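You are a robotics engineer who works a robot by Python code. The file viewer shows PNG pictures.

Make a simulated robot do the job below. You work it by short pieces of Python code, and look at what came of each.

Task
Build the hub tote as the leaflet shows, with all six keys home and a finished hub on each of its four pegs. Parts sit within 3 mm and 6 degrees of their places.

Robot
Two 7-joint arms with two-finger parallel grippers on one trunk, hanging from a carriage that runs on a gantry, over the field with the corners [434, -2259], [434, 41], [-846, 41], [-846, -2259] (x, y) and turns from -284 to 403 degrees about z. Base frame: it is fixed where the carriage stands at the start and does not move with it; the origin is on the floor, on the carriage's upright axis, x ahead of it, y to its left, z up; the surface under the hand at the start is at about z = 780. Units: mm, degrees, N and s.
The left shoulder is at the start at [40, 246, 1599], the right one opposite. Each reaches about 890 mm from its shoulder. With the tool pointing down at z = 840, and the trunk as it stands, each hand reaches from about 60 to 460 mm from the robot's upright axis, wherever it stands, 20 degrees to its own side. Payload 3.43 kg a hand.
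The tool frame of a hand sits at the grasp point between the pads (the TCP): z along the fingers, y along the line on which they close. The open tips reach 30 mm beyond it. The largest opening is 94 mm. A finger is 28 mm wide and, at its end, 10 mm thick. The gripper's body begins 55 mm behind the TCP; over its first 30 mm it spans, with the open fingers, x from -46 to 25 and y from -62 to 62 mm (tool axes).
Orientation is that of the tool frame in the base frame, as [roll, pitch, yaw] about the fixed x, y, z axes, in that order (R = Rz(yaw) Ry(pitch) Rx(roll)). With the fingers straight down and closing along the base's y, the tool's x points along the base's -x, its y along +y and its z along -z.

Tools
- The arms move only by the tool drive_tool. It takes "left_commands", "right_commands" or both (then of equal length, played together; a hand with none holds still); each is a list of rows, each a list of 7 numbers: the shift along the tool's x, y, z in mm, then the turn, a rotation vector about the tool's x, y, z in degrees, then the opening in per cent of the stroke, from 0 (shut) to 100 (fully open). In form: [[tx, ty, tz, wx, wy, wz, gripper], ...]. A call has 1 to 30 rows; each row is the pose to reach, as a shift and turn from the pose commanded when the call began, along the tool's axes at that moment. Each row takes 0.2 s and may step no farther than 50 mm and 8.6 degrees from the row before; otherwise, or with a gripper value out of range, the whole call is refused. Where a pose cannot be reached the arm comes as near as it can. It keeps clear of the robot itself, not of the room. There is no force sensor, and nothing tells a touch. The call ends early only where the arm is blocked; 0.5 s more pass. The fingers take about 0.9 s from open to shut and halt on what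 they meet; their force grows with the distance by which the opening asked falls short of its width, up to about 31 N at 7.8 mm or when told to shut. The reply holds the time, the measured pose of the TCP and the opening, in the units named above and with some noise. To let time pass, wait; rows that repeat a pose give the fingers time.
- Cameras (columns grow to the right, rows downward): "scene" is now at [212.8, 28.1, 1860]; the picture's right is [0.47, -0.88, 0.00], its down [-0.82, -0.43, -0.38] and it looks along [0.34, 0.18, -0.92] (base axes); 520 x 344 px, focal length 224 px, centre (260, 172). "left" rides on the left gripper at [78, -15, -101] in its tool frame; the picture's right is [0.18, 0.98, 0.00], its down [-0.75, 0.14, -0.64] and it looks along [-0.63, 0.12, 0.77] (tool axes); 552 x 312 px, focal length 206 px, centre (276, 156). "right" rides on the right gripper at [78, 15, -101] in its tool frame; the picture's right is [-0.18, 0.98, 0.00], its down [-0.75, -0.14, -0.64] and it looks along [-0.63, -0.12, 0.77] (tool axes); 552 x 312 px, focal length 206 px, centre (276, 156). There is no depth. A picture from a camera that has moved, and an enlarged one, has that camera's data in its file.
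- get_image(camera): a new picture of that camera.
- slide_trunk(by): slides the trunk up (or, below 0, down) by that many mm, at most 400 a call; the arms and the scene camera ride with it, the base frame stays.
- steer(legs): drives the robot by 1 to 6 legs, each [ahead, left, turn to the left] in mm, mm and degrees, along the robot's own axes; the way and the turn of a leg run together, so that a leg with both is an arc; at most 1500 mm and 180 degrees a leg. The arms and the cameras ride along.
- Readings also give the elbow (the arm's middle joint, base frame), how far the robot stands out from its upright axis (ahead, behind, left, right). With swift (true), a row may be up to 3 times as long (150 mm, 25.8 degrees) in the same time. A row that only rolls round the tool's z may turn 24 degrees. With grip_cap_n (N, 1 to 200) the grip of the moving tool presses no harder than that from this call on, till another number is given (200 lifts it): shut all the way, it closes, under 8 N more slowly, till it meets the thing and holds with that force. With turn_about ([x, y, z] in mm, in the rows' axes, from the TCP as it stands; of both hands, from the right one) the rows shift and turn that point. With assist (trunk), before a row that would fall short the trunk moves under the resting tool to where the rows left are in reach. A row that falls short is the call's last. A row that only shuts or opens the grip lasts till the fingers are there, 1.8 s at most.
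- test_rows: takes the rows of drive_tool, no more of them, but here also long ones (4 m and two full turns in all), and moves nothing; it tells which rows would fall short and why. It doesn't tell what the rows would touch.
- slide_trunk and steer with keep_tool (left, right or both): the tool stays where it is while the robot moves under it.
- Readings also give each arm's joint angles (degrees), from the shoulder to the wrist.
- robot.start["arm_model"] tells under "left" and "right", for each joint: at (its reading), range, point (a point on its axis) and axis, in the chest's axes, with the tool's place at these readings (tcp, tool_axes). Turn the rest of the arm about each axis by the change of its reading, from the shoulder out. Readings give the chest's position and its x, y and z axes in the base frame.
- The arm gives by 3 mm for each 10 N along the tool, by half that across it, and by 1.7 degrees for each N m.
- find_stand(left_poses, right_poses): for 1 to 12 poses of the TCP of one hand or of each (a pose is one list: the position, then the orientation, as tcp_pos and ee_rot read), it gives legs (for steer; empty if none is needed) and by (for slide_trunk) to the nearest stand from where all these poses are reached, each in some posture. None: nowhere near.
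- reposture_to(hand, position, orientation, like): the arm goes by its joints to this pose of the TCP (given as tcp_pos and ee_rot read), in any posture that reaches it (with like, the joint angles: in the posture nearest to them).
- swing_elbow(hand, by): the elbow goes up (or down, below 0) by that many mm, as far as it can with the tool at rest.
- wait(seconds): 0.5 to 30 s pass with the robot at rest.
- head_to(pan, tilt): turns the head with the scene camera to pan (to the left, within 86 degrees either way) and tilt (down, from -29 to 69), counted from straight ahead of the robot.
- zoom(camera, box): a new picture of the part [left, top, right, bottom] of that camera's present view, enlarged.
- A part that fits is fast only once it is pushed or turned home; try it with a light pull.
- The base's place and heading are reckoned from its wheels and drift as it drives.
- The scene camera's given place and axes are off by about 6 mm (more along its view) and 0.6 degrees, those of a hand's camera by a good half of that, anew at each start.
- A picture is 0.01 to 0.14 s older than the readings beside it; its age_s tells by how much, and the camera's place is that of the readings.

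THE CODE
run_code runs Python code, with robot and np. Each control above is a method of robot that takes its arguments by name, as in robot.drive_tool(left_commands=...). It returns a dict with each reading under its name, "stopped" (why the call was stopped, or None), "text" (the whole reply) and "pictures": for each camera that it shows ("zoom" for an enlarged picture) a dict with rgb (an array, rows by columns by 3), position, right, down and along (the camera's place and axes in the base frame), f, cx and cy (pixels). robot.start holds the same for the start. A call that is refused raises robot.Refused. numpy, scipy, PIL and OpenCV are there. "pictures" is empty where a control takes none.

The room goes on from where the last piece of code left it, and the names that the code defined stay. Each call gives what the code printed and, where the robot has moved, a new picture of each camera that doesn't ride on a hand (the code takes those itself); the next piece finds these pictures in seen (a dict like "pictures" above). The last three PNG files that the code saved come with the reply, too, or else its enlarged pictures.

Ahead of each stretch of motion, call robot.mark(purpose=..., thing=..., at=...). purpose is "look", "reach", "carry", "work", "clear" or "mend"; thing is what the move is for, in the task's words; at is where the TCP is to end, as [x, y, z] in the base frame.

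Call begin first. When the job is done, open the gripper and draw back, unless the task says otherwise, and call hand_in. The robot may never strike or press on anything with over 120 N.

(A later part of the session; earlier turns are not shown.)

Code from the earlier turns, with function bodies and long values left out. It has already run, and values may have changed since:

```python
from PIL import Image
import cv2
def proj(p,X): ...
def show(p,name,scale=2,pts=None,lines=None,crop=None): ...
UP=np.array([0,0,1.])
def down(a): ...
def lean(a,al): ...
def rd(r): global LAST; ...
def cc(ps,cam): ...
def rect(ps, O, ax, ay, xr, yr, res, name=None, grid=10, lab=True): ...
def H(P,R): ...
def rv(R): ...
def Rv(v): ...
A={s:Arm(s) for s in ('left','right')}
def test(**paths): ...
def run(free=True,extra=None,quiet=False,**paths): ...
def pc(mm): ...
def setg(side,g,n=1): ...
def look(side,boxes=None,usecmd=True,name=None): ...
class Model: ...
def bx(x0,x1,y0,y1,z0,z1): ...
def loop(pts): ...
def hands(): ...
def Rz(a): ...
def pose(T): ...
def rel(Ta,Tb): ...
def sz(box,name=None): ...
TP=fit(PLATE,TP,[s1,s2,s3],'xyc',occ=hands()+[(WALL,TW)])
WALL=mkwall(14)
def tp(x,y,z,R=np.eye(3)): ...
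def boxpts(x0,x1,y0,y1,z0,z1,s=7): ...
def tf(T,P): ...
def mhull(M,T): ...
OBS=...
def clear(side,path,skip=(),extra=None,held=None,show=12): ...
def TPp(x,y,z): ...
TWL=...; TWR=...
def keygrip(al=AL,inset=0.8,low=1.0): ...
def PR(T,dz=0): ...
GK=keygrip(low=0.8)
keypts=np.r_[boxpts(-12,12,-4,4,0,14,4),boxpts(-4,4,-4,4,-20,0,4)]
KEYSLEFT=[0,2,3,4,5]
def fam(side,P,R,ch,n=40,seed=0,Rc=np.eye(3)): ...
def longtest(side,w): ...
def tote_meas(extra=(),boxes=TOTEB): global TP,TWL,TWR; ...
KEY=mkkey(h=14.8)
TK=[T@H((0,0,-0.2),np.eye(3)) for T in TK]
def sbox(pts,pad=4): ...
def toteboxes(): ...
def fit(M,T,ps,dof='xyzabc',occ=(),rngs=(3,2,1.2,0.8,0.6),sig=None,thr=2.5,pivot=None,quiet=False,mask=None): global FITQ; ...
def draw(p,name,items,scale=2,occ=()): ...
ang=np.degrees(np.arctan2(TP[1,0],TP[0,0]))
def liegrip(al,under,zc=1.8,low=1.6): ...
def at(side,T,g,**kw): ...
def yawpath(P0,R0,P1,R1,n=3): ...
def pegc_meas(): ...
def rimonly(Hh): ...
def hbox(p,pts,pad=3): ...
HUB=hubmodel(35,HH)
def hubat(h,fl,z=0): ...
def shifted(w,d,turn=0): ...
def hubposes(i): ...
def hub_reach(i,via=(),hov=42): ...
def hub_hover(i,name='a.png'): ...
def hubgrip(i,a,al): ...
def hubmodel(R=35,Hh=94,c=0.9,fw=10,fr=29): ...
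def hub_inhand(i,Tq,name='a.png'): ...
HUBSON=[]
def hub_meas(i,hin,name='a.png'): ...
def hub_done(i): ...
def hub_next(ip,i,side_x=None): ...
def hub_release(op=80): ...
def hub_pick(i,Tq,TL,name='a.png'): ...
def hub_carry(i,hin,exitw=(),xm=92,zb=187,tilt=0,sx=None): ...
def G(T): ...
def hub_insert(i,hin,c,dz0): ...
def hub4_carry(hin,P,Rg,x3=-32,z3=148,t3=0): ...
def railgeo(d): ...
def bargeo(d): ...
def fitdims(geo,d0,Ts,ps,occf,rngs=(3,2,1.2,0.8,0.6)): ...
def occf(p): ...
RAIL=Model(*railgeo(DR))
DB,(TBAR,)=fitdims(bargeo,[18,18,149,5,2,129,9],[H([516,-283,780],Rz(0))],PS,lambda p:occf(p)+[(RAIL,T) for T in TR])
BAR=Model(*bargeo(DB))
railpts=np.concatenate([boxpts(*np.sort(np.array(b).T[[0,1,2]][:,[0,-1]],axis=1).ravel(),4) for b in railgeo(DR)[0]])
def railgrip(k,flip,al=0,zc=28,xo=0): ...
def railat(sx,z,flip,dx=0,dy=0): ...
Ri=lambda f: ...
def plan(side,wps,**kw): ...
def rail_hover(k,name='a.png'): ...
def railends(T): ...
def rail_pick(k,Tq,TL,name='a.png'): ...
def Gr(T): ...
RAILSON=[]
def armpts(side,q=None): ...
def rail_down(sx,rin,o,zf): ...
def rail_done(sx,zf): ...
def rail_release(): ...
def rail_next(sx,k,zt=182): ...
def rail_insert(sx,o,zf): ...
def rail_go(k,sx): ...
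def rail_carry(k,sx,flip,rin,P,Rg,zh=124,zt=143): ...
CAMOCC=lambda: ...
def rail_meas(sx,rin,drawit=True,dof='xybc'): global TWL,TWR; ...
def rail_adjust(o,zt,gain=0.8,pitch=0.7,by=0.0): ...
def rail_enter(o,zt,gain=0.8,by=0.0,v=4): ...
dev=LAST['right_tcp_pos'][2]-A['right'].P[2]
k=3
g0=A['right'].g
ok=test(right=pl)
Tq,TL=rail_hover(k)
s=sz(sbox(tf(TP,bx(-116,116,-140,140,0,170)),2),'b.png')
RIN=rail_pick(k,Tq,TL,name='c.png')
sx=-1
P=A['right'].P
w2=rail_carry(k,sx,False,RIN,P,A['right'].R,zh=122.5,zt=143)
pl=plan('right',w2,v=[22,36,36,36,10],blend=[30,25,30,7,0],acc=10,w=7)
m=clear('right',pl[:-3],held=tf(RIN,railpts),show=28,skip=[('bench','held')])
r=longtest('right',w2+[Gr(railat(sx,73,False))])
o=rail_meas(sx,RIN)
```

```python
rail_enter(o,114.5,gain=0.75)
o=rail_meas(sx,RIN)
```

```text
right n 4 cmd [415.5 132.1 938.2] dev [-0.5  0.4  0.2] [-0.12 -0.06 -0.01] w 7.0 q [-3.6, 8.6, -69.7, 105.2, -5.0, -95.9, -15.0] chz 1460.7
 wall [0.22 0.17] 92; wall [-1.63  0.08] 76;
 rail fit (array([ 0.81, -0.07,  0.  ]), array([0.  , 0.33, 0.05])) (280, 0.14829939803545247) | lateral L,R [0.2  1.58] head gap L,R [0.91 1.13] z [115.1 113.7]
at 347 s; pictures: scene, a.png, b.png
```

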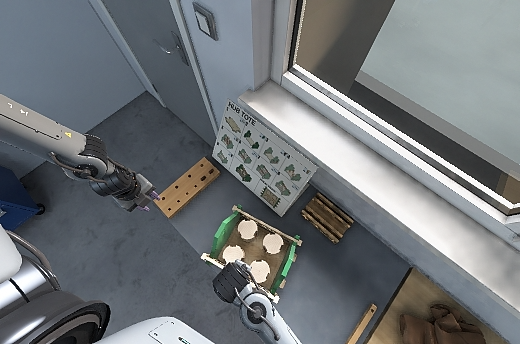

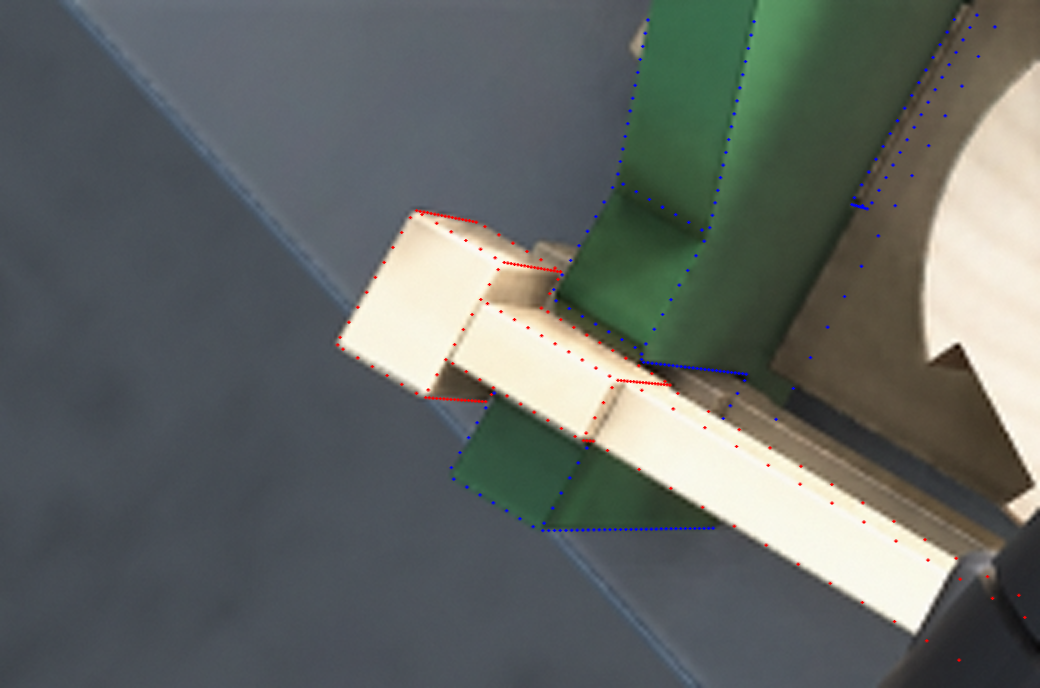

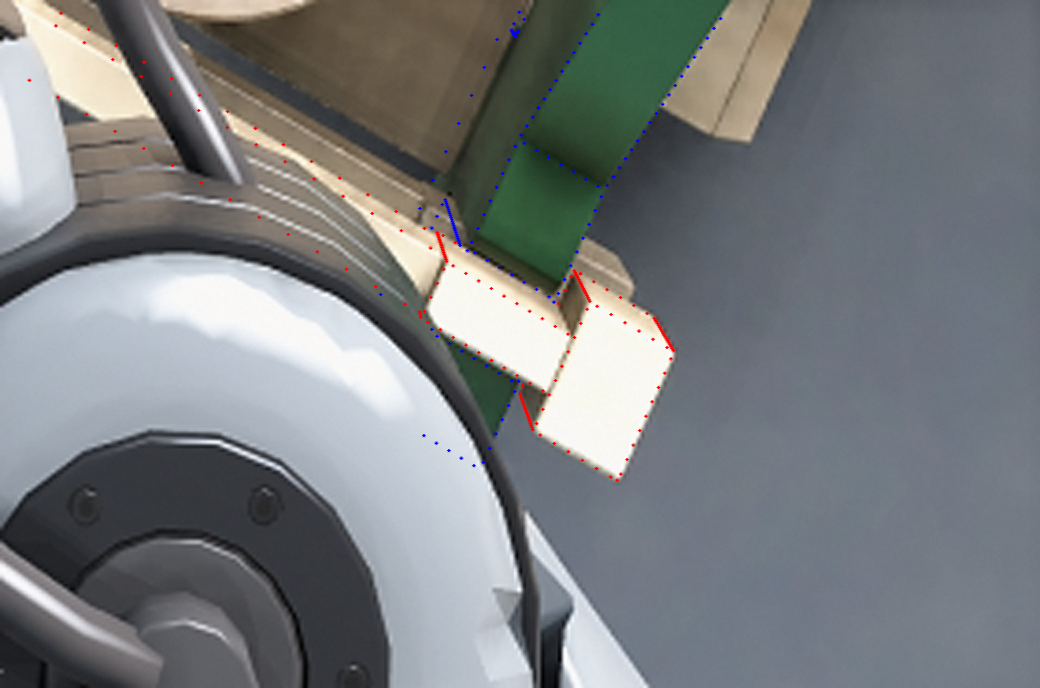

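```python
o[1,0]=0.1
rail_enter(o,103,gain=0.5,v=6); dev=LAST['right_tcp_pos'][2]-A['right'].P[2]
o=rail_meas(sx,RIN,drawit=False); assert dev<1.9 and abs(o[0,2]-o[1,2])<3
o[:,0]=np.clip(o[:,0],-0.5,0.5)
o=rail_down(sx,RIN,o,75.8)
```

```text
right n 3 cmd [415.4 132.1 926.8] dev [-0.4 -0.7  0.2] [-0.12 -0.06 -0.02] w 7.0 q [-3.4, 8.7, -69.9, 103.3, -5.0, -94.0, -14.7] chz 1460.7
 wall [0.07 0.13] 96; wall [-1.33  0.02] 88;
 rail fit (array([ 1.2 , -0.67,  0.  ]), array([0.  , 0.33, 0.05])) (276, 0.13521703639778165) | lateral L,R [-0.34  0.65] head gap L,R [0.6  1.41] z [103.7 102.3]
every row is in reach
right n 4 cmd [415.3 132.4 906.6] dev [-0.5 -0.2  0.4] [-0.12 -0.06 -0.02] w 7.0 q [-3.1, 8.7, -70.2, 100.2, -5.0, -90.9, -14.4] chz 1460.7
right n 3 cmd [415.3 132.4 897.3] dev [-0.8 -0.3  3.5] [-0.12 -0.06 -0.02] w 7.0 q [-2.9, 8.5, -70.2, 98.8, -5.0, -89.8, -14.4] chz 1460.9
went -26.2 of -27.2
 wall [-0.14 -0.02] 103; wall [ 0.44 -0.3 ] 88;
 rail fit (array([0.7 , 0.08, 0.  ]), array([-0.  , -0.21,  0.1 ])) (181, 0.10981964204732375) | lateral L,R [ 0.48 -0.31] head gap L,R [1.45 0.38] z [74.7 75.6]
at 350 s; pictures: scene, a.png, b.png
```

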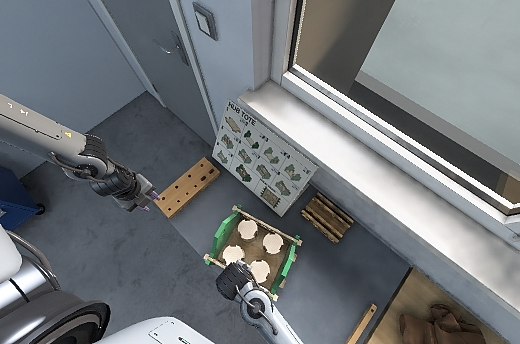

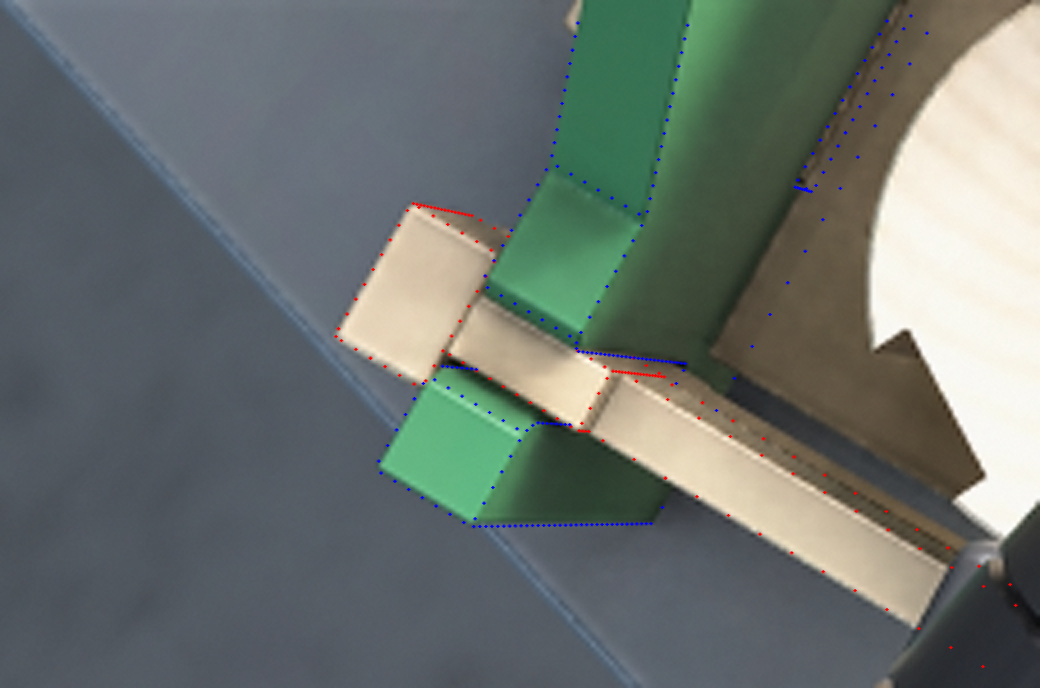

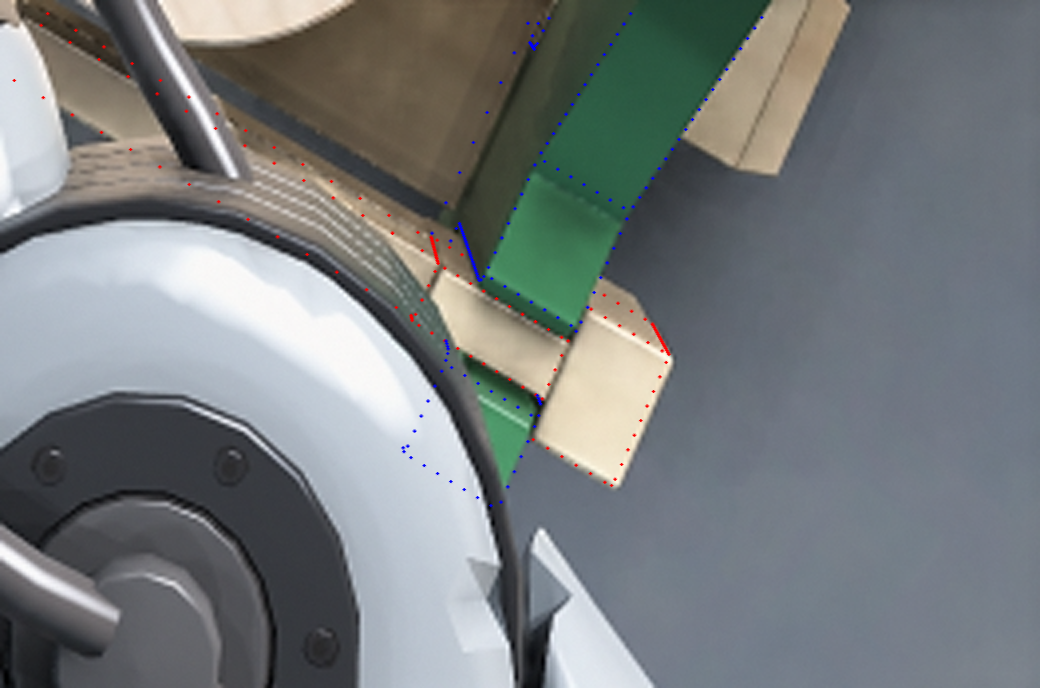

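```python
rail_done(-1,76)
print([pose(T) for T in (TK[4],TK[5])],KEYSLEFT, rel(np.eye(4),GK))
GV=keygrip(al=0,inset=0.8,low=1.0)
CAMP=np.array([78,-15,-101.])
def lookpose(al=70,y=322,dx=0,dz=0,yaw=0):
    R=lean(ang+90+yaw,al); return H(TPp(dx,y,170+dz)-R@CAMP,R)
def hkey(sy,z=0,dy=0): return tp(0.1,sy*(129.2+dy)+0.3,179+z,Rz(0 if sy>0 else 180))
print(KEY.P.min(0),KEY.P.max(0))
Tk=TK[4]@GV; LK=lookpose()
w=[PR(Tk,80),PR(Tk),PR(Tk,90),PR(LK),PR(hkey(1,25,25)@GV),PR(hkey(1)@GV),PR(hkey(1,60,10)@GV),PR(TK[5]@GV,100),PR(TK[5]@GV),PR(TK[5]@GV,120)]
print(longtest('left',w))
for zz in (250,):
    w2=w+[(TPp(40,170,zz+10),down(ang+45)),(TPp(40,20,zz+10),down(ang-10)),(TPp(10,-150,zz+5),down(ang-70)),PR(hkey(-1,25,12)@GV),PR(hkey(-1)@GV)]
    print(longtest('left',w2))
print(LK[:3,3].round(),(hkey(1)@GV)[:3,3].round(),(hkey(-1)@GV)[:3,3].round())
def bargrip(xg=140.6,low=1.2,al=0):
    R=lean(0,al); return H(tf(TBAR,[(xg,0,low+30)])[0],R)
GB=np.linalg.inv(TBAR)@bargrip()
def barat(y,dx=0,dz=0): return tp(0.1+dx,y,170-8.8+dz,Rz(-90))
P=A['right'].P; Tb=bargrip()
w=[(TPp(-96,0,172),None),(TPp(-98,-190,176),down(300)),PR(Tb,80),PR(Tb),PR(Tb,120),PR(barat(-295)@GB),PR(barat(-140)@GB),PR(barat(2)@GB)]
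print(longtest('right',w))
```

```text
[(array([574.18, 519.68, 807.57]), array([ 0.  ,  0.  , -1.18])), (array([620.17, 518.73, 807.57]), array([ 0.  ,  0.  , -1.18]))] [4, 5] (array([ 0.  , 21.6 , 33.89]), array([114.34, 114.34, -23.78]))
[-11.8  -4.    0. ] [11.8  4.  14.8]
every row is in reach
every row is in reach
[471. 355. 989.] [472. 293. 990.] [544.  22. 990.]
right hand would fall short: row 5, 6, 7, 8 (row 5: the arm would meet the robot's body; short by 18.0 mm and 0.0 degrees; another posture of the arm reaches the last pose; with assist the robot looks for a place from which the ro
at 350 s; pictures: scene
```

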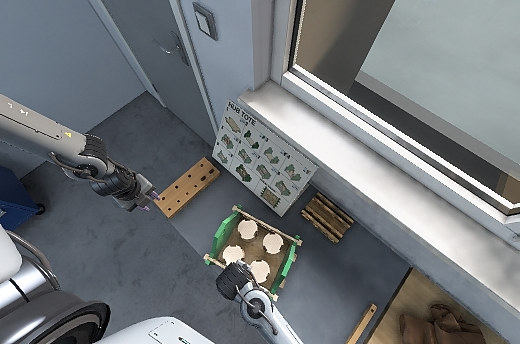

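```python
def barmid(z,yaw,P): return (np.array([P[0],P[1],780+z]),down(yaw))
w0=[(TPp(-96,0,172),None),(TPp(-98,-190,176),down(300)),PR(Tb,70),PR(Tb)]
for mid in ([PR(Tb,25),barmid(150,-25,(645,-275))],[PR(Tb,40),barmid(160,-35,(640,-270))]):
    print(longtest('right',w0+mid+[PR(barat(-295)@GB),PR(barat(-140)@GB),PR(barat(2)@GB)]))
Rc=np.array(LAST['chest axes']).T; ch=np.array(LAST['chest position'])
for T in (Tb,barat(-295)@GB,barat(-140)@GB,barat(2)@GB):
    f=fam('right',T[:3,3],T[:3,:3],ch,n=40,Rc=Rc); print(T[:3,3].round(),[(x[0].astype(int).tolist(),x[2]) for x in f[:2]+f[-8::4]])
```

```text
right hand would fall short: row 6 (row 6: the arm would meet the robot's body; short by 21.0 mm and 6.0 degrees; another posture of the arm reaches the last pose; with assist the robot looks for a place from which the rows are in
right hand would fall short: row 6, 7, 8, 9 (row 6: the arm would meet the robot's body; short by 31.0 mm and 12.0 degrees; another posture of the arm reaches the last pose; with assist the robot looks for a place from which the r
[ 657. -282.  811.] [([39, 60, -100, 89, -33, -22, -56], 47), ([39, 60, -100, 89, -33, -22, -56], 47), ([68, -5, 147, 89, 31, -21, 20], 0), ([68, -5, 147, 89, 31, -21, 20], 0)]
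[ 619. -264.  972.] [([33, 78, -77, 123, -56, -31, 34], 21), ([38, 78, -83, 123, -55, -31, 35], 21), ([-17, 59, -12, 121, -79, -41, 25], 5), ([-19, 55, -6, 120, -84, -43, 24], 0)]
[ 580. -114.  972.] [([61, 49, -108, 125, -66, -38, 72], 18), ([60, 49, -106, 125, -67, -39, 72], 17), ([-29, -14, 11, 126, -53, -98, -54], 9), ([-7, 34, -54, 124, 84, -104, -114], 0)]
[543.  23. 972.] [([74, 14, -121, 117, -65, -29, 100], 19), ([-10, 18, -50, 120, 22, -100, -59], 15), ([64, 19, -110, 115, -75, -34, 96], 9), ([-22, -19, -5, 114, -84, -110, -9], 0)]
at 350 s; pictures: scene
```

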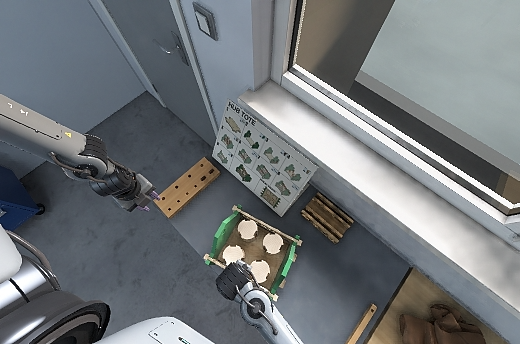

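```python
TBAR2=TBAR@H((0,0,0),Rz(180)); Tb=TBAR2@GB; print(pose(Tb))
w0=[(TPp(-96,0,172),None),(TPp(-98,-190,176),down(270)),PR(Tb,70),PR(Tb)]
for mid in ([PR(Tb,40),barmid(170,220,(480,-300))],[PR(Tb,60),barmid(180,235,(540,-300))]):
    print(longtest('right',w0+mid+[PR(barat(-295)@GB),PR(barat(-140)@GB),PR(barat(2)@GB),PR(barat(2)@GB,60)]))
```

```text
(array([ 376.2 , -282.33,  811.2 ]), array([180.,   0., 180.]))
every row is in reach
every row is in reach
at 350 s; pictures: scene
```

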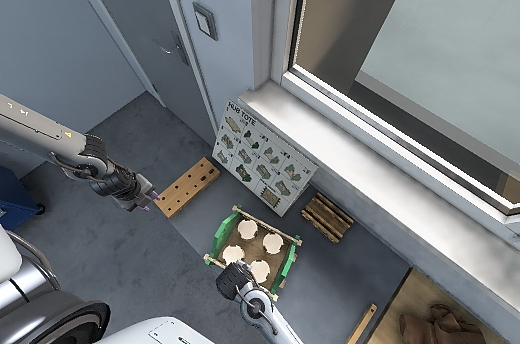

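```python
P=A['right'].P; R0=A['right'].R; Ri=lambda f: Rv(rv(Tb[:3,:3]@R0.T)*f)@R0
wr=[(TPp(-96.5,0,170),None),(TPp(-101,-70,178),Ri(0.02)),(TPp(-102,-190,176),Ri(0.15),pc(32)),PR(Tb,95),PR(Tb,34)]
Tk=TK[4]@GV; wl=[PR(Tk,95),PR(Tk,26)]
def both(wr,wl,kr,kl):
    pr=plan('right',wr,**kr); pl=plan('left',wl,**kl); return pr,pl
kr=dict(v=[24,34,36,33,15],blend=[14,25,35,25,0],acc=10,w=8); kl=dict(v=[25,12],blend=[40,0],acc=8)
g0=A['right'].g; A['right'].g=pc(14); pr,pl=both(wr,wl,kr,kl); m=clear('right',pr,show=25); m2=clear('left',pl,show=25); ok=test(right=pr,left=pl+[pl[-1]]*(len(pr)-len(pl))); A['right'].g=g0
print(len(pr),len(pl),A['left'].g*.94); assert ok and m>0.2 and m2>3
rail_release()
robot.mark(purpose='reach',thing='handle bar and handle key',at=[float(v) for v in Tb[:3,3]])
pr,pl=both(wr,wl,kr,kl); run(right=pr,left=pl)
zl,TRb=look('right',[[200,20,352,200]]); qb=cc(zl[1:],'right')
Tqb=fit(BAR,TBAR2,qb,'xyc',occ=hands(),rngs=(3,2,1.2,0.7,0.5),sig=[3,3,0.2],pivot=(140,0,0)); draw(qb[0],'a.png',[(BAR,Tqb)],occ=hands())
zl,TLk=look('left',[[205,60,355,165]]); qk=cc(zl[1:],'left')
Tqk=fit(KEY,TK[4],qk,'xy',occ=hands(),rngs=(2.5,1.5,1,0.7,0.5)); draw(qk[0],'b.png',[(KEY,Tqk),(KEY,TK[5])],occ=hands())
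ss=tote_meas(boxes=toteboxes(),extra=[(HUB(s,T),T) for T in HUBSON]+[(RAIL,T) for T in RAILSON])
s=sz(sbox(tf(TP,bx(-116,116,-140,140,0,170)),2),'c.png')
```

```text
clear(26 rows): fing-railon4 3@2, fing-huba 8@1, fing-hubc 8@1, fing-bar 18@26, fing-wallR 18@8, fing-railon2 20@1
clear(17 rows): fing-keysleft 12@17
test: every row is in reach
26 17 36.0
right n 2 cmd [415.3 132.4 899.5] dev [-0.9 -0.3  1.3] [-0.12 -0.06 -0.02] w 13.8 q [-2.9, 8.5, -70.2, 98.9, -5.0, -89.9, -14.4] chz 1460.7
right n 26 cmd [ 376.2 -282.3  845.2] dev [-0.1 -0.4 -0.6] [-0.1  0.1  0.2] w 31.8 q [-50.2, 57.5, -35.8, 113.9, 0.9, -44.1, 78.4] chz 1461.1
left n 26 cmd [574.4 530.5 864.6] dev [-1.1  0.4 -1.1] [-0.1  -0.1   0.28] w 36.4 q [22.5, 49.6, -45.4, 72.2, -62.1, -29.8, -17.5] chz 1461.1
fit xyc [ 0.02 -0.7   0.01] sd [0.07 0.05 0.08] n 118 med 0.08
fit xy [0.31 1.47] sd [0.05 0.07] n 122 med 0.16
plate moved (array([ 0.06, -0.01,  0.  ]), array([ 0.  ,  0.  , -0.01]))
  wall (array([ -0.36, 118.11,   0.  ]), array([0.08, 0.  , 0.17]))
  wall (array([   0.5 , -117.49,    0.  ]), array([0.06, 0.  , 0.11]))
at 358 s; pictures: scene, a.png, b.png, c.png
```

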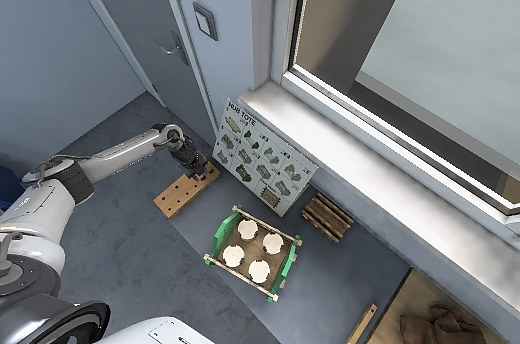

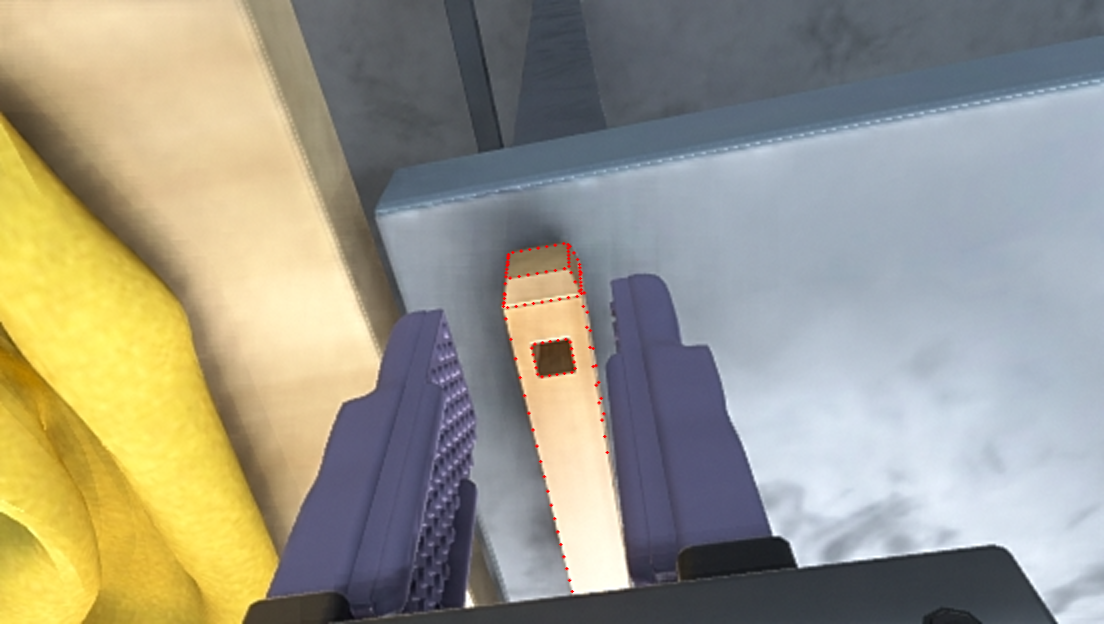

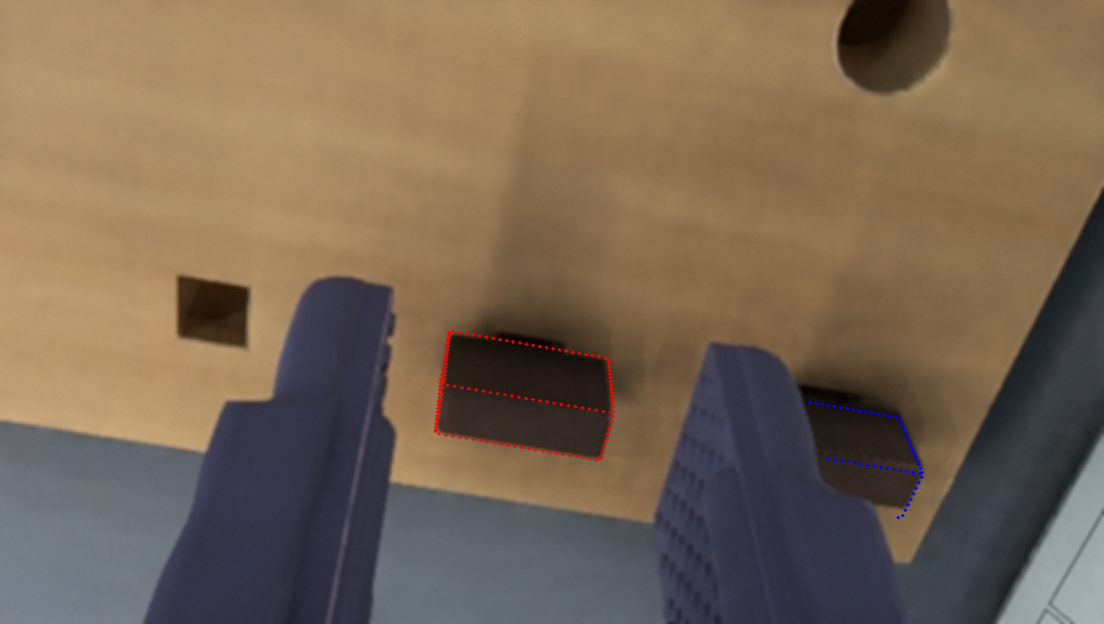

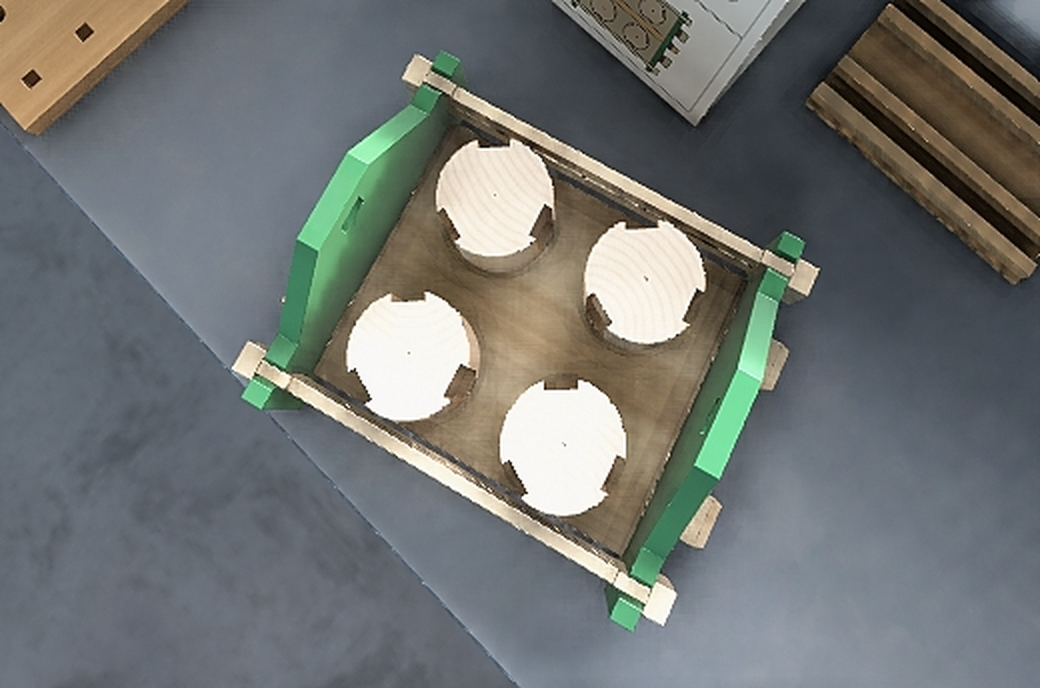

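```python
GV=keygrip(al=0,inset=1.2,low=1.0)
Tqk2=Tqk.copy(); Tqk2[:3,3]=Tqk[:3,3]*0.7+TK[4][:3,3]*0.3
Pl=A['left'].P+(Tqk2@GV)[:3,3]-TLk[:3,3]; Pr=A['right'].P+(Tqb@GB)[:3,3]-TRb[:3,3]+UP*0.3
pr=plan('right',[(Pr,Tb[:3,:3])],v=10,acc=6); pl=plan('left',[(Pl,(TK[4]@GV)[:3,:3])],v=9,acc=6,n=len(pr))
run(right=pr,left=pl,free=False)
run(right=setg('right',0),left=setg('left',0),free=False)
zl,TRb=look('right',[[225,60,335,200]]); qb=cc(zl[1:],'right')
T=fit(BAR,Tqb,qb,'xyzc',occ=hands(),rngs=(2.5,1.5,1,0.7,0.5),sig=[3,3,0.5,0.15],pivot=(140,0,0)); BIN=np.linalg.inv(TRb)@T; print('bar in hand',rel(np.linalg.inv(GB),BIN),tf(np.linalg.inv(BIN),[(0,0,30)]).round(1)); draw(qb[0],'a.png',[(BAR,T)],occ=hands())
def key_inhand(i,Tq,name='b.png'):
    zl,TL=look('left',[[235,85,325,165]]); q=cc(zl[1:],'left')
    T=fit(KEY,TL@np.linalg.inv(GV),q,'xyz',occ=hands(),rngs=(2,1.2,0.7,0.5),sig=[2,2,0.7]); kin=np.linalg.inv(TL)@T
    print('key in hand',rel(np.linalg.inv(GV),kin)); draw(q[0],name,[(KEY,T)],occ=hands()); return kin
KIN=key_inhand(4,Tqk); KEYSLEFT.remove(4); OBS.pop('bar')
```

```text
right n 5 cmd [ 376.2 -281.5  812. ] dev [-1.4 -0.6  0.8] [-0.1  0.1  0.2] w 31.8 q [-46.5, 52.7, -37.0, 107.1, -0.1, -41.9, 75.9] chz 1461.1
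left n 5 cmd [574.9 532.  838.9] dev [-0.7  1.1 -1.6] [-0.1  -0.1   0.28] w 36.4 q [23.0, 46.7, -47.0, 66.0, -58.1, -28.9, -22.1] chz 1461.1
right n 1 cmd [ 376.2 -281.5  812. ] dev [-1.3 -0.6  0.7] [-0.1  0.1  0.2] w 17.8 q [-46.5, 52.7, -37.0, 107.1, 0.0, -41.9, 75.9] chz 1461.1
left n 1 cmd [574.9 532.  838.9] dev [-0.5  1.  -1.7] [-0.1  -0.1   0.28] w 22.7 q [23.0, 46.7, -47.0, 66.0, -58.1, -28.9, -22.1] chz 1461.1
fit xyzc [ 0.43  0.04 -0.06  0.  ] sd [0.25 0.1  0.41 0.12] n 58 med 0.06
bar in hand (array([-0.2 ,  0.44, -0.49]), array([-0.13,  0.07, -0.2 ])) [[140.8   0.    1.9]]
fit xyz [-0.   -1.   -0.03] sd [2.   0.51 0.63] n 25 med 0.02
key in hand (array([-0.  , -1.  , -0.03]), array([ 0.,  0., -0.]))
at 360 s; pictures: scene, a.png, b.png
```

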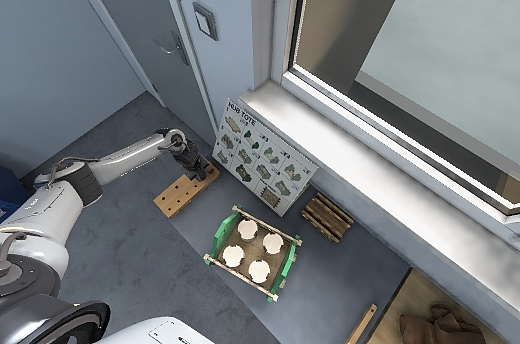

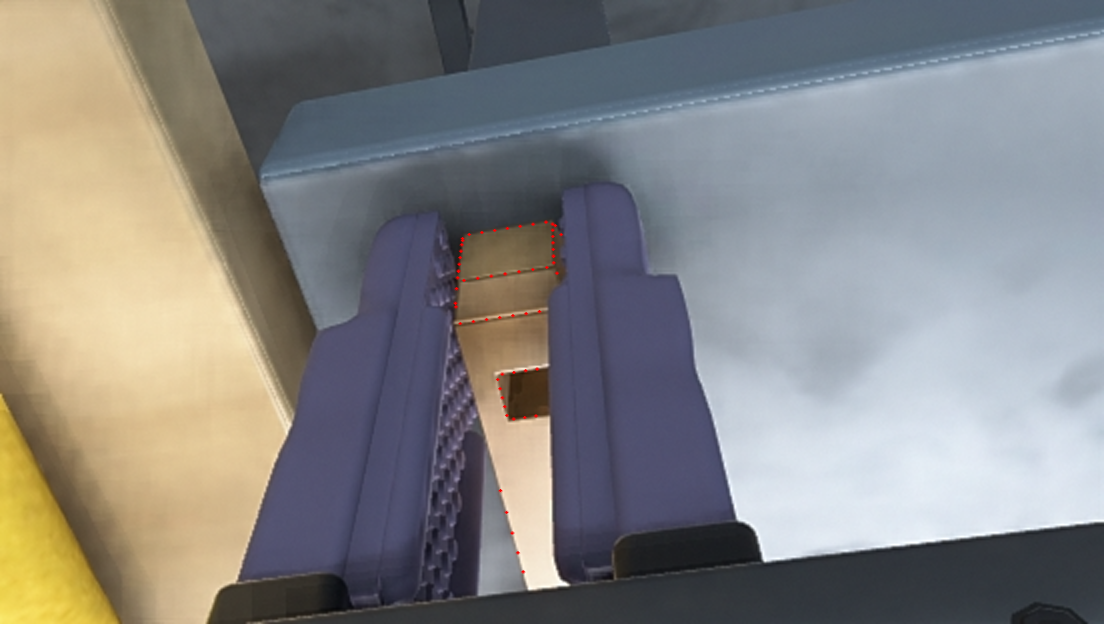

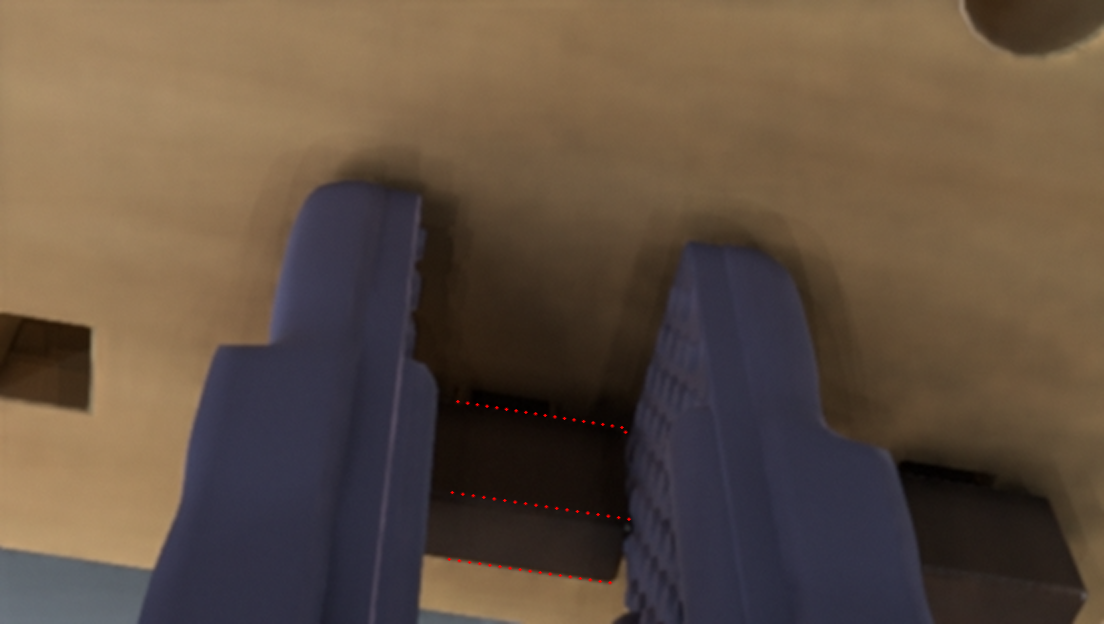

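```python
OBS['keysleft']=mhull(KEY,TK[5])
robot.mark(purpose='carry',thing='handle bar',at=[float(v) for v in (barat(0.3)@np.linalg.inv(BIN))[:3,3]])
pr=plan('right',[(A['right'].P+UP*50,None)],v=12,acc=5); pl=plan('left',[(A['left'].P+UP*45,None)],v=10,acc=4,n=len(pr))
run(right=pr,left=pl)
Tn=A['right'].T@BIN
s=sz(sbox(tf(Tn,bx(-152,-90,-14,14,-15,22)),2))
T=fit(BAR,Tn,[s],'bc',rngs=(5,3,2,1.2,0.7),pivot=(136,0,9),sig=[2,0.3]); print(tf(T,[(-150,0,9)])-tf(Tn,[(-150,0,9)])); draw(s,'a.png',[(BAR,T)])
KIN=key_inhand(4,Tqk); zl,_=look('right',[[225,60,335,200]]); draw(cc(zl[1:],'right')[0],'c.png',[(BAR,_@BIN)],occ=hands());
```

```text
right n 8 cmd [ 376.2 -281.5  862. ] dev [-0.1 -0.3  0.1] [-0.1  0.2  0.2] w 17.8 q [-52.3, 59.5, -34.5, 117.3, 0.9, -45.5, 79.4] chz 1461.1
left n 8 cmd [574.9 532.  883.9] dev [ 1.1 -1.3 -1.4] [-0.1  -0.1   0.28] w 22.7 q [22.9, 51.1, -44.4, 75.2, -65.1, -30.0, -14.9] chz 1461.1
fit bc [-0.61 -0.07] sd [0.06 0.03] n 107 med 0.06
[[-0.01436886 -0.34038259 -3.0358201 ]]
fit xyz [ 0.   -1.43 -0.47] sd [2.   0.43 0.55] n 36 med 0.07
key in hand (array([ 0.  , -1.43, -0.47]), array([ 0., -0.,  0.]))
at 362 s; pictures: scene, a.png, b.png, c.png
```

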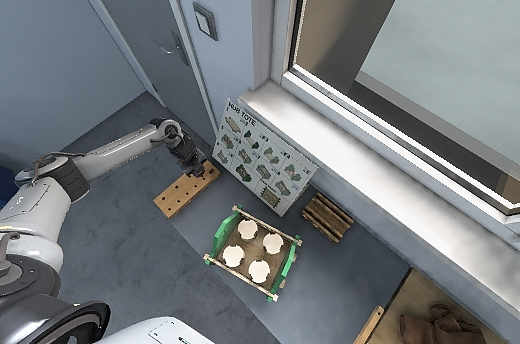

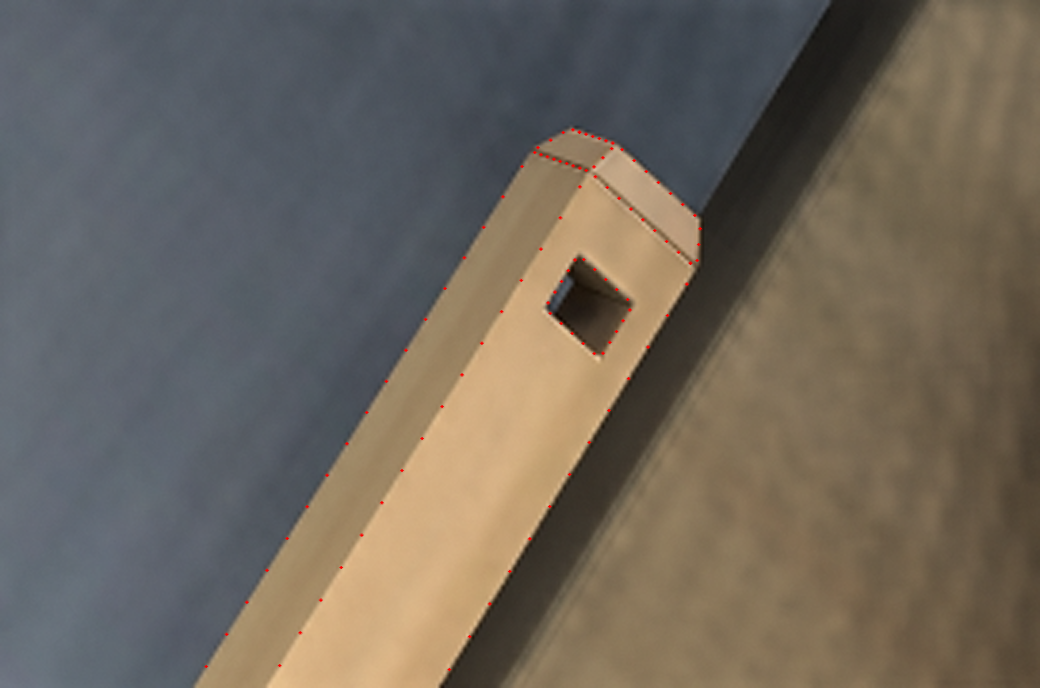

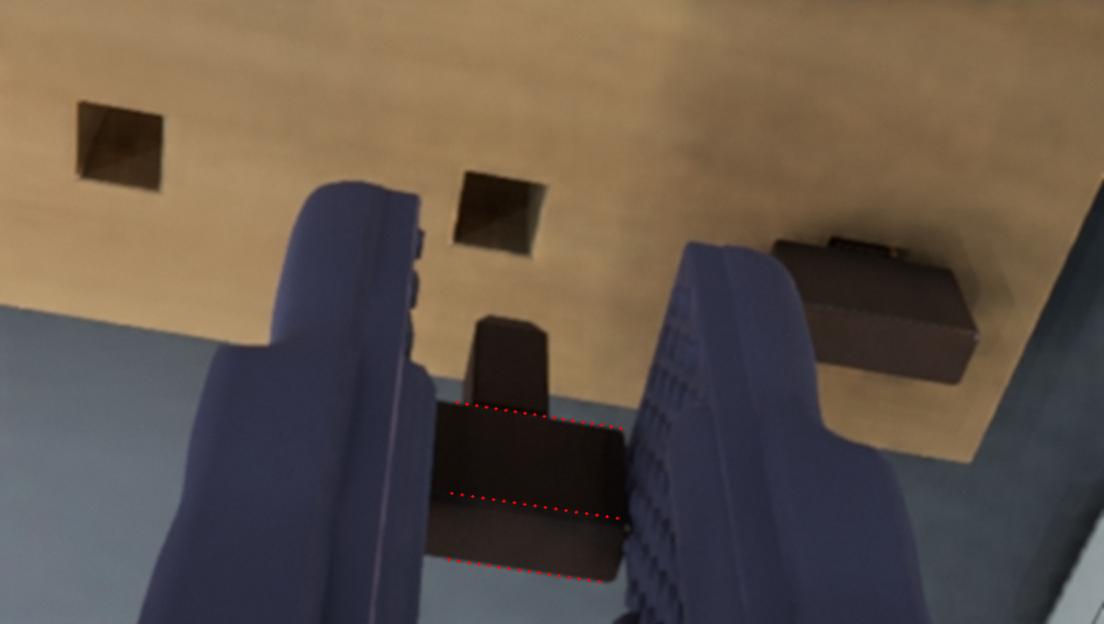

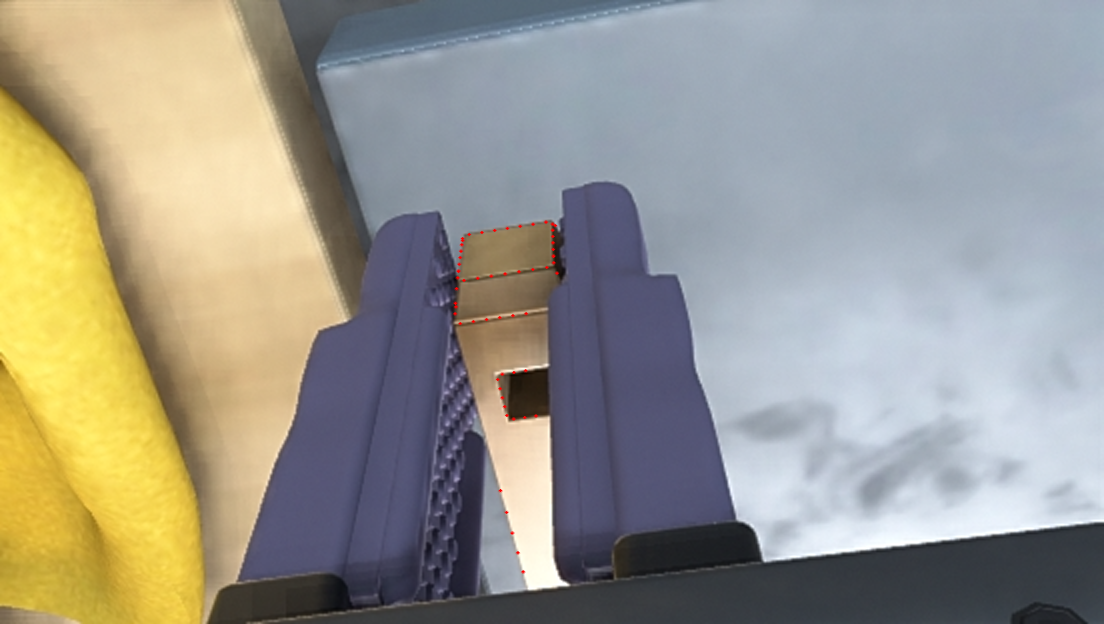

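```python
BIN=np.linalg.inv(A['right'].T)@T
barpts=boxpts(-150,150,-9,9,0,17.6,5)
def Gb(T): T=T@np.linalg.inv(BIN); return (T[:3,3],T[:3,:3])
P=A['right'].P; R0=A['right'].R; Pf,Rf=Gb(barat(-282)); Ri=lambda f: Rv(rv(Rf@R0.T)*f)@R0
wr=[(np.array([400,-290,945]),Ri(0.12)),(np.array([520,-305,972]),Ri(0.55)),Gb(barat(-320)),(Pf,Rf)]
LK=lookpose(y=335); Pl=A['left'].P; R0l=A['left'].R; Rl=lambda f: Rv(rv(LK[:3,:3]@R0l.T)*f)@R0l
wl=[(Pl+[-25,-25,70],Rl(0.2)),(LK[:3,3]+TP[:3,:3]@[10,45,5],Rl(0.85)),PR(LK)]
pr=plan('right',wr,v=[25,32,28,12],blend=[35,35,20,0],acc=6,w=5.5); pl=plan('left',wl,v=[25,25,14],blend=[35,25,0],acc=6,w=5,n=len(pr))
m=clear('right',pr,held=tf(BIN,barpts),show=40); m2=clear('left',pl,held=tf(KIN,keypts),show=40); print(len(pr),len(pl)); test(right=pr,left=pl)
print(longtest('right',wr+[Gb(barat(-140)),Gb(barat(2))]))
```

```text
clear(29 rows): held-wallR 7@29
clear(29 rows): held-block 25@1, held-keysleft 30@1, fing-keysleft 32@1, held-wallL 34@29
29 29
test: every row is in reach
every row is in reach
at 362 s; pictures: scene
```

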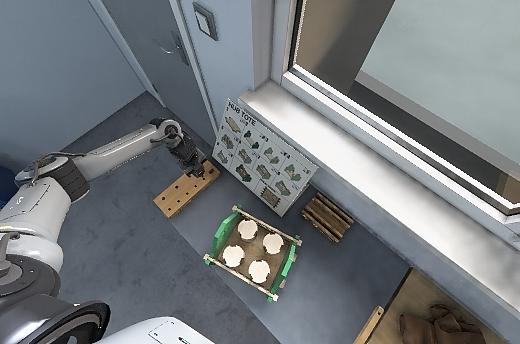

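```python
run(right=pr,left=pl)
def sight(zoomhalf=46):
    p,TL=look('left'); p=cc(p,'left')[0]; u,v=proj(p,[TPp(0,-117,170)])[0]
    b=[int(u-zoomhalf),int(v-zoomhalf*312/552),int(u+zoomhalf),int(v+zoomhalf*312/552)]
    zl,TL=look('left',[b]); return cc(zl,'left')
q=sight(); Tn=A['right'].T@BIN
show(q[0],'b.png'); draw(q[1],'a.png',[(BAR,Tn),(WALL,TWL),(WALL,TWR)],occ=hands())
s=sz(sbox(tf(Tn,bx(-175,-90,-30,30,-15,32)),2)); draw(s,'c.png',[(BAR,Tn),(WALL,TWR)]);
```

```text
right n 29 cmd [ 615.9 -251.8  972.8] dev [ 1.1 -0.2  0.1] [ 0.08 -0.04 -0.19] w 17.8 q [-7.6, 67.3, -27.7, 122.2, -70.6, -37.3, 29.7] chz 1461.2
left n 29 cmd [467.9 367.4 988.6] dev [ 0.3  0.1 -0.3] [-0.03  0.1   0.28] w 22.7 q [-11.5, 60.4, -23.0, 90.3, -61.5, 40.3, -6.9] chz 1461.2
at 369 s; pictures: scene, b.png, a.png, c.png
```

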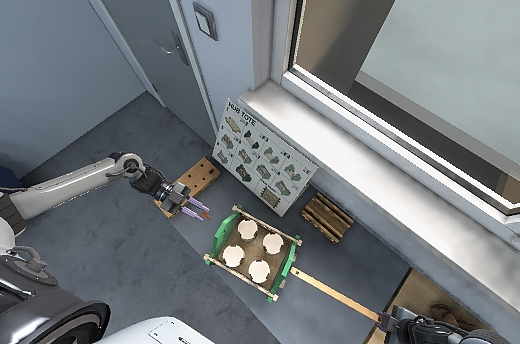

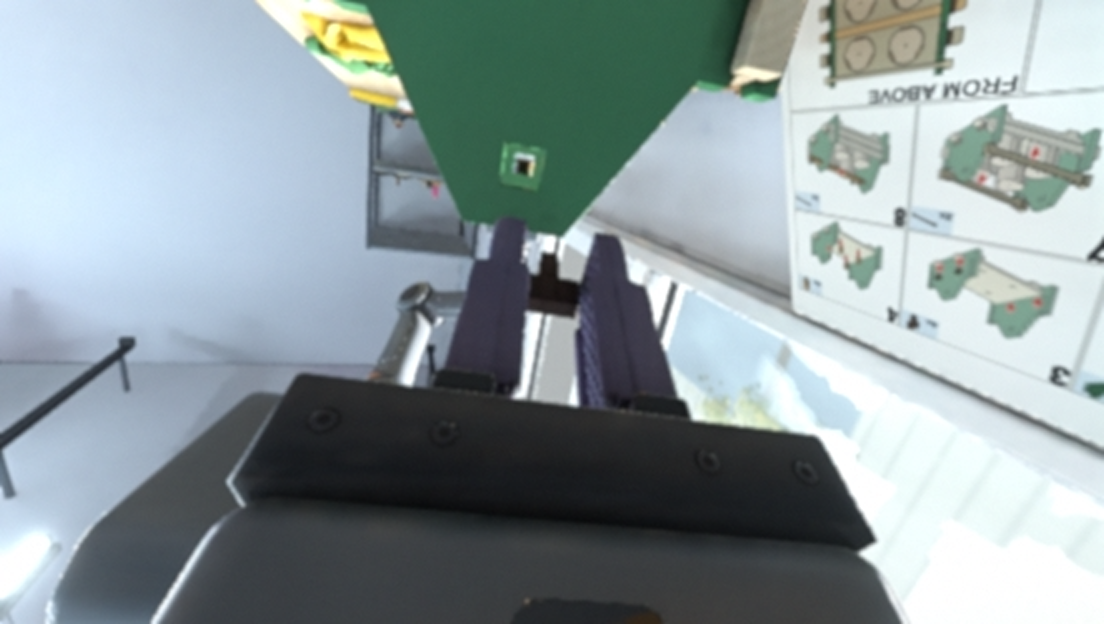

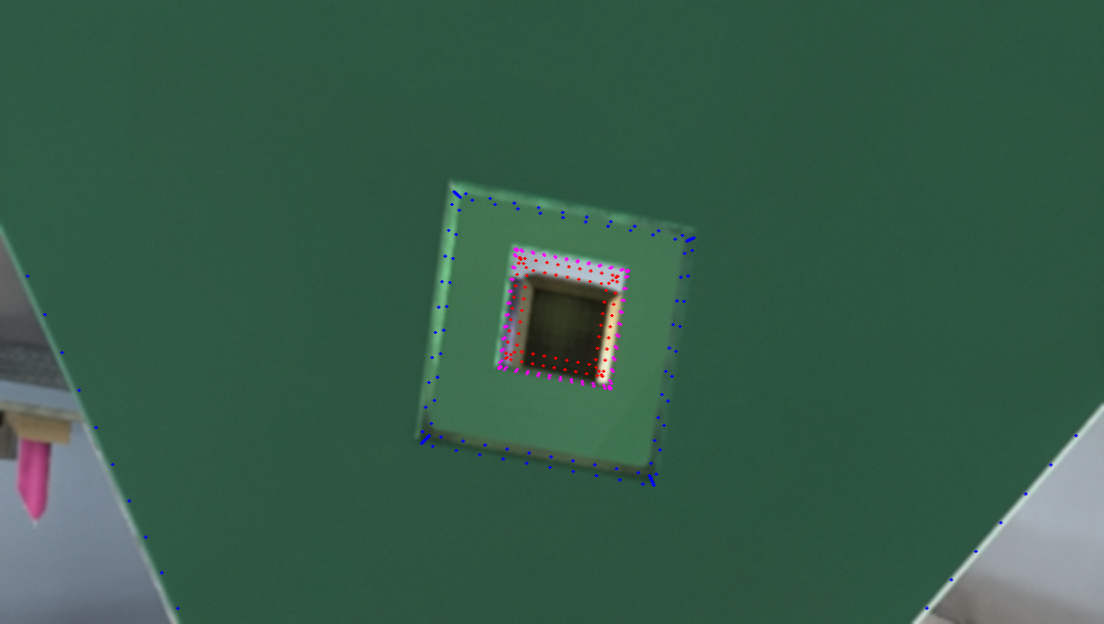

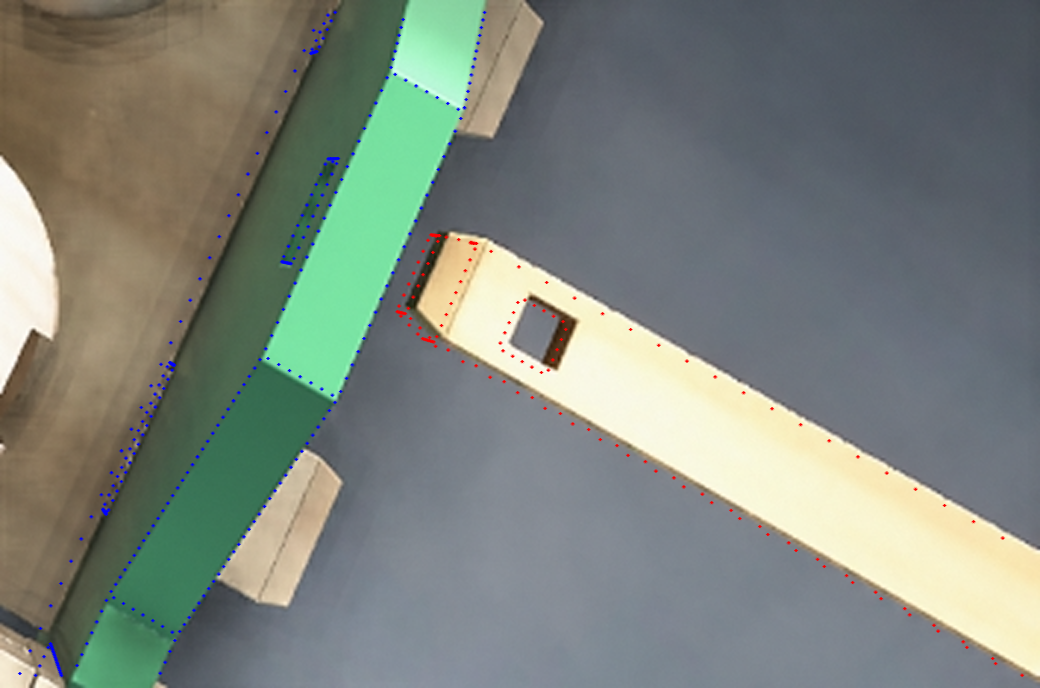

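```python
def sq(h,y=0): return Model([bx(-.01,.01,y-500.01,y-500,-.01,.01)],loop([(-h,y,-h),(h,y,-h),(h,y,h),(-h,y,h)]),step=0.7)
def tipview(yw,yt,guess,name='a.png',hh=9.65):
    q=sight(); p=q[1]
    Th=fit(sq(hh),tp(0,yw,170),[p],'xz',rngs=(1.8,1.2,0.8,0.6),quiet=True); f1=FITQ
    Tt=fit(sq(7.1),Th@H((guess[0],yt-yw,guess[1]),np.eye(3)),[p],'xz',rngs=(1.2,0.8,0.6),quiet=True)
    d=(np.linalg.inv(Th)@Tt)[[0,2],3]; print('hole seen',(np.linalg.inv(TP)@Th)[[0,2],3].round(2),f1,'tip vs hole x,z',d.round(2),FITQ)
    r=rect([p],Th[:3,3],TP[:3,0],UP,(-15,15),(-15,15),0.05,grid=5); c=tf(np.linalg.inv(Th),[p['position']])[0]; k=c[1]/(c[1]-(yt-yw))
    for h,o in ((hh,(0,0)),(7.1*k,(c[0]+(d[0]-c[0])*k,c[2]+(d[1]-c[2])*k))):
        for sx_ in (-1,1):
            for sz_ in (-1,1): cv2.drawMarker(r,(int((o[0]+sx_*h+15)/0.05),int((15-o[1]-sz_*h)/0.05)),(0,255,255),cv2.MARKER_CROSS,24,1)
    Image.fromarray(r).save(name); return d
d=tipview(-124.5,-133,(1.3,2.4))
def bar_scene(dz,name='b.png'):
    Tn=A['right'].T@BIN; s=sz(sbox(tf(Tn,bx(-175,-90,-30,30,-15,32)),2)); 
    tip=(np.linalg.inv(TP)@Tn@[-150,0,8.8,1])[:3]; Tn[2,3]+=170+dz-tip[2]
    T=fit(BAR,Tn,[s],'xy',occ=[(WALL,TWR),(WALL,TWL)],rngs=(2.5,1.5,1,0.6),quiet=True,mask=lambda P:P[:,0]<-100); draw(s,name,[(BAR,T),(WALL,TWR),(WALL,TWL)])
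    t2=(np.linalg.inv(TP)@T@[-150,0,8.8,1])[:3]; print('tip by scene',t2.round(2),'by command',tip.round(2),FITQ); return t2
t2=bar_scene(d[1])
```

```text
hole seen [  0.26 169.51] (109, 0.07380262265213687) tip vs hole x,z [1.19 3.19] (78, 0.1767230747054756)
tip by scene [   1.41 -132.86  173.19] by command [   0.15 -132.02  170.01] (104, 0.12109581470016884)
at 369 s; pictures: a.png, b.png
```

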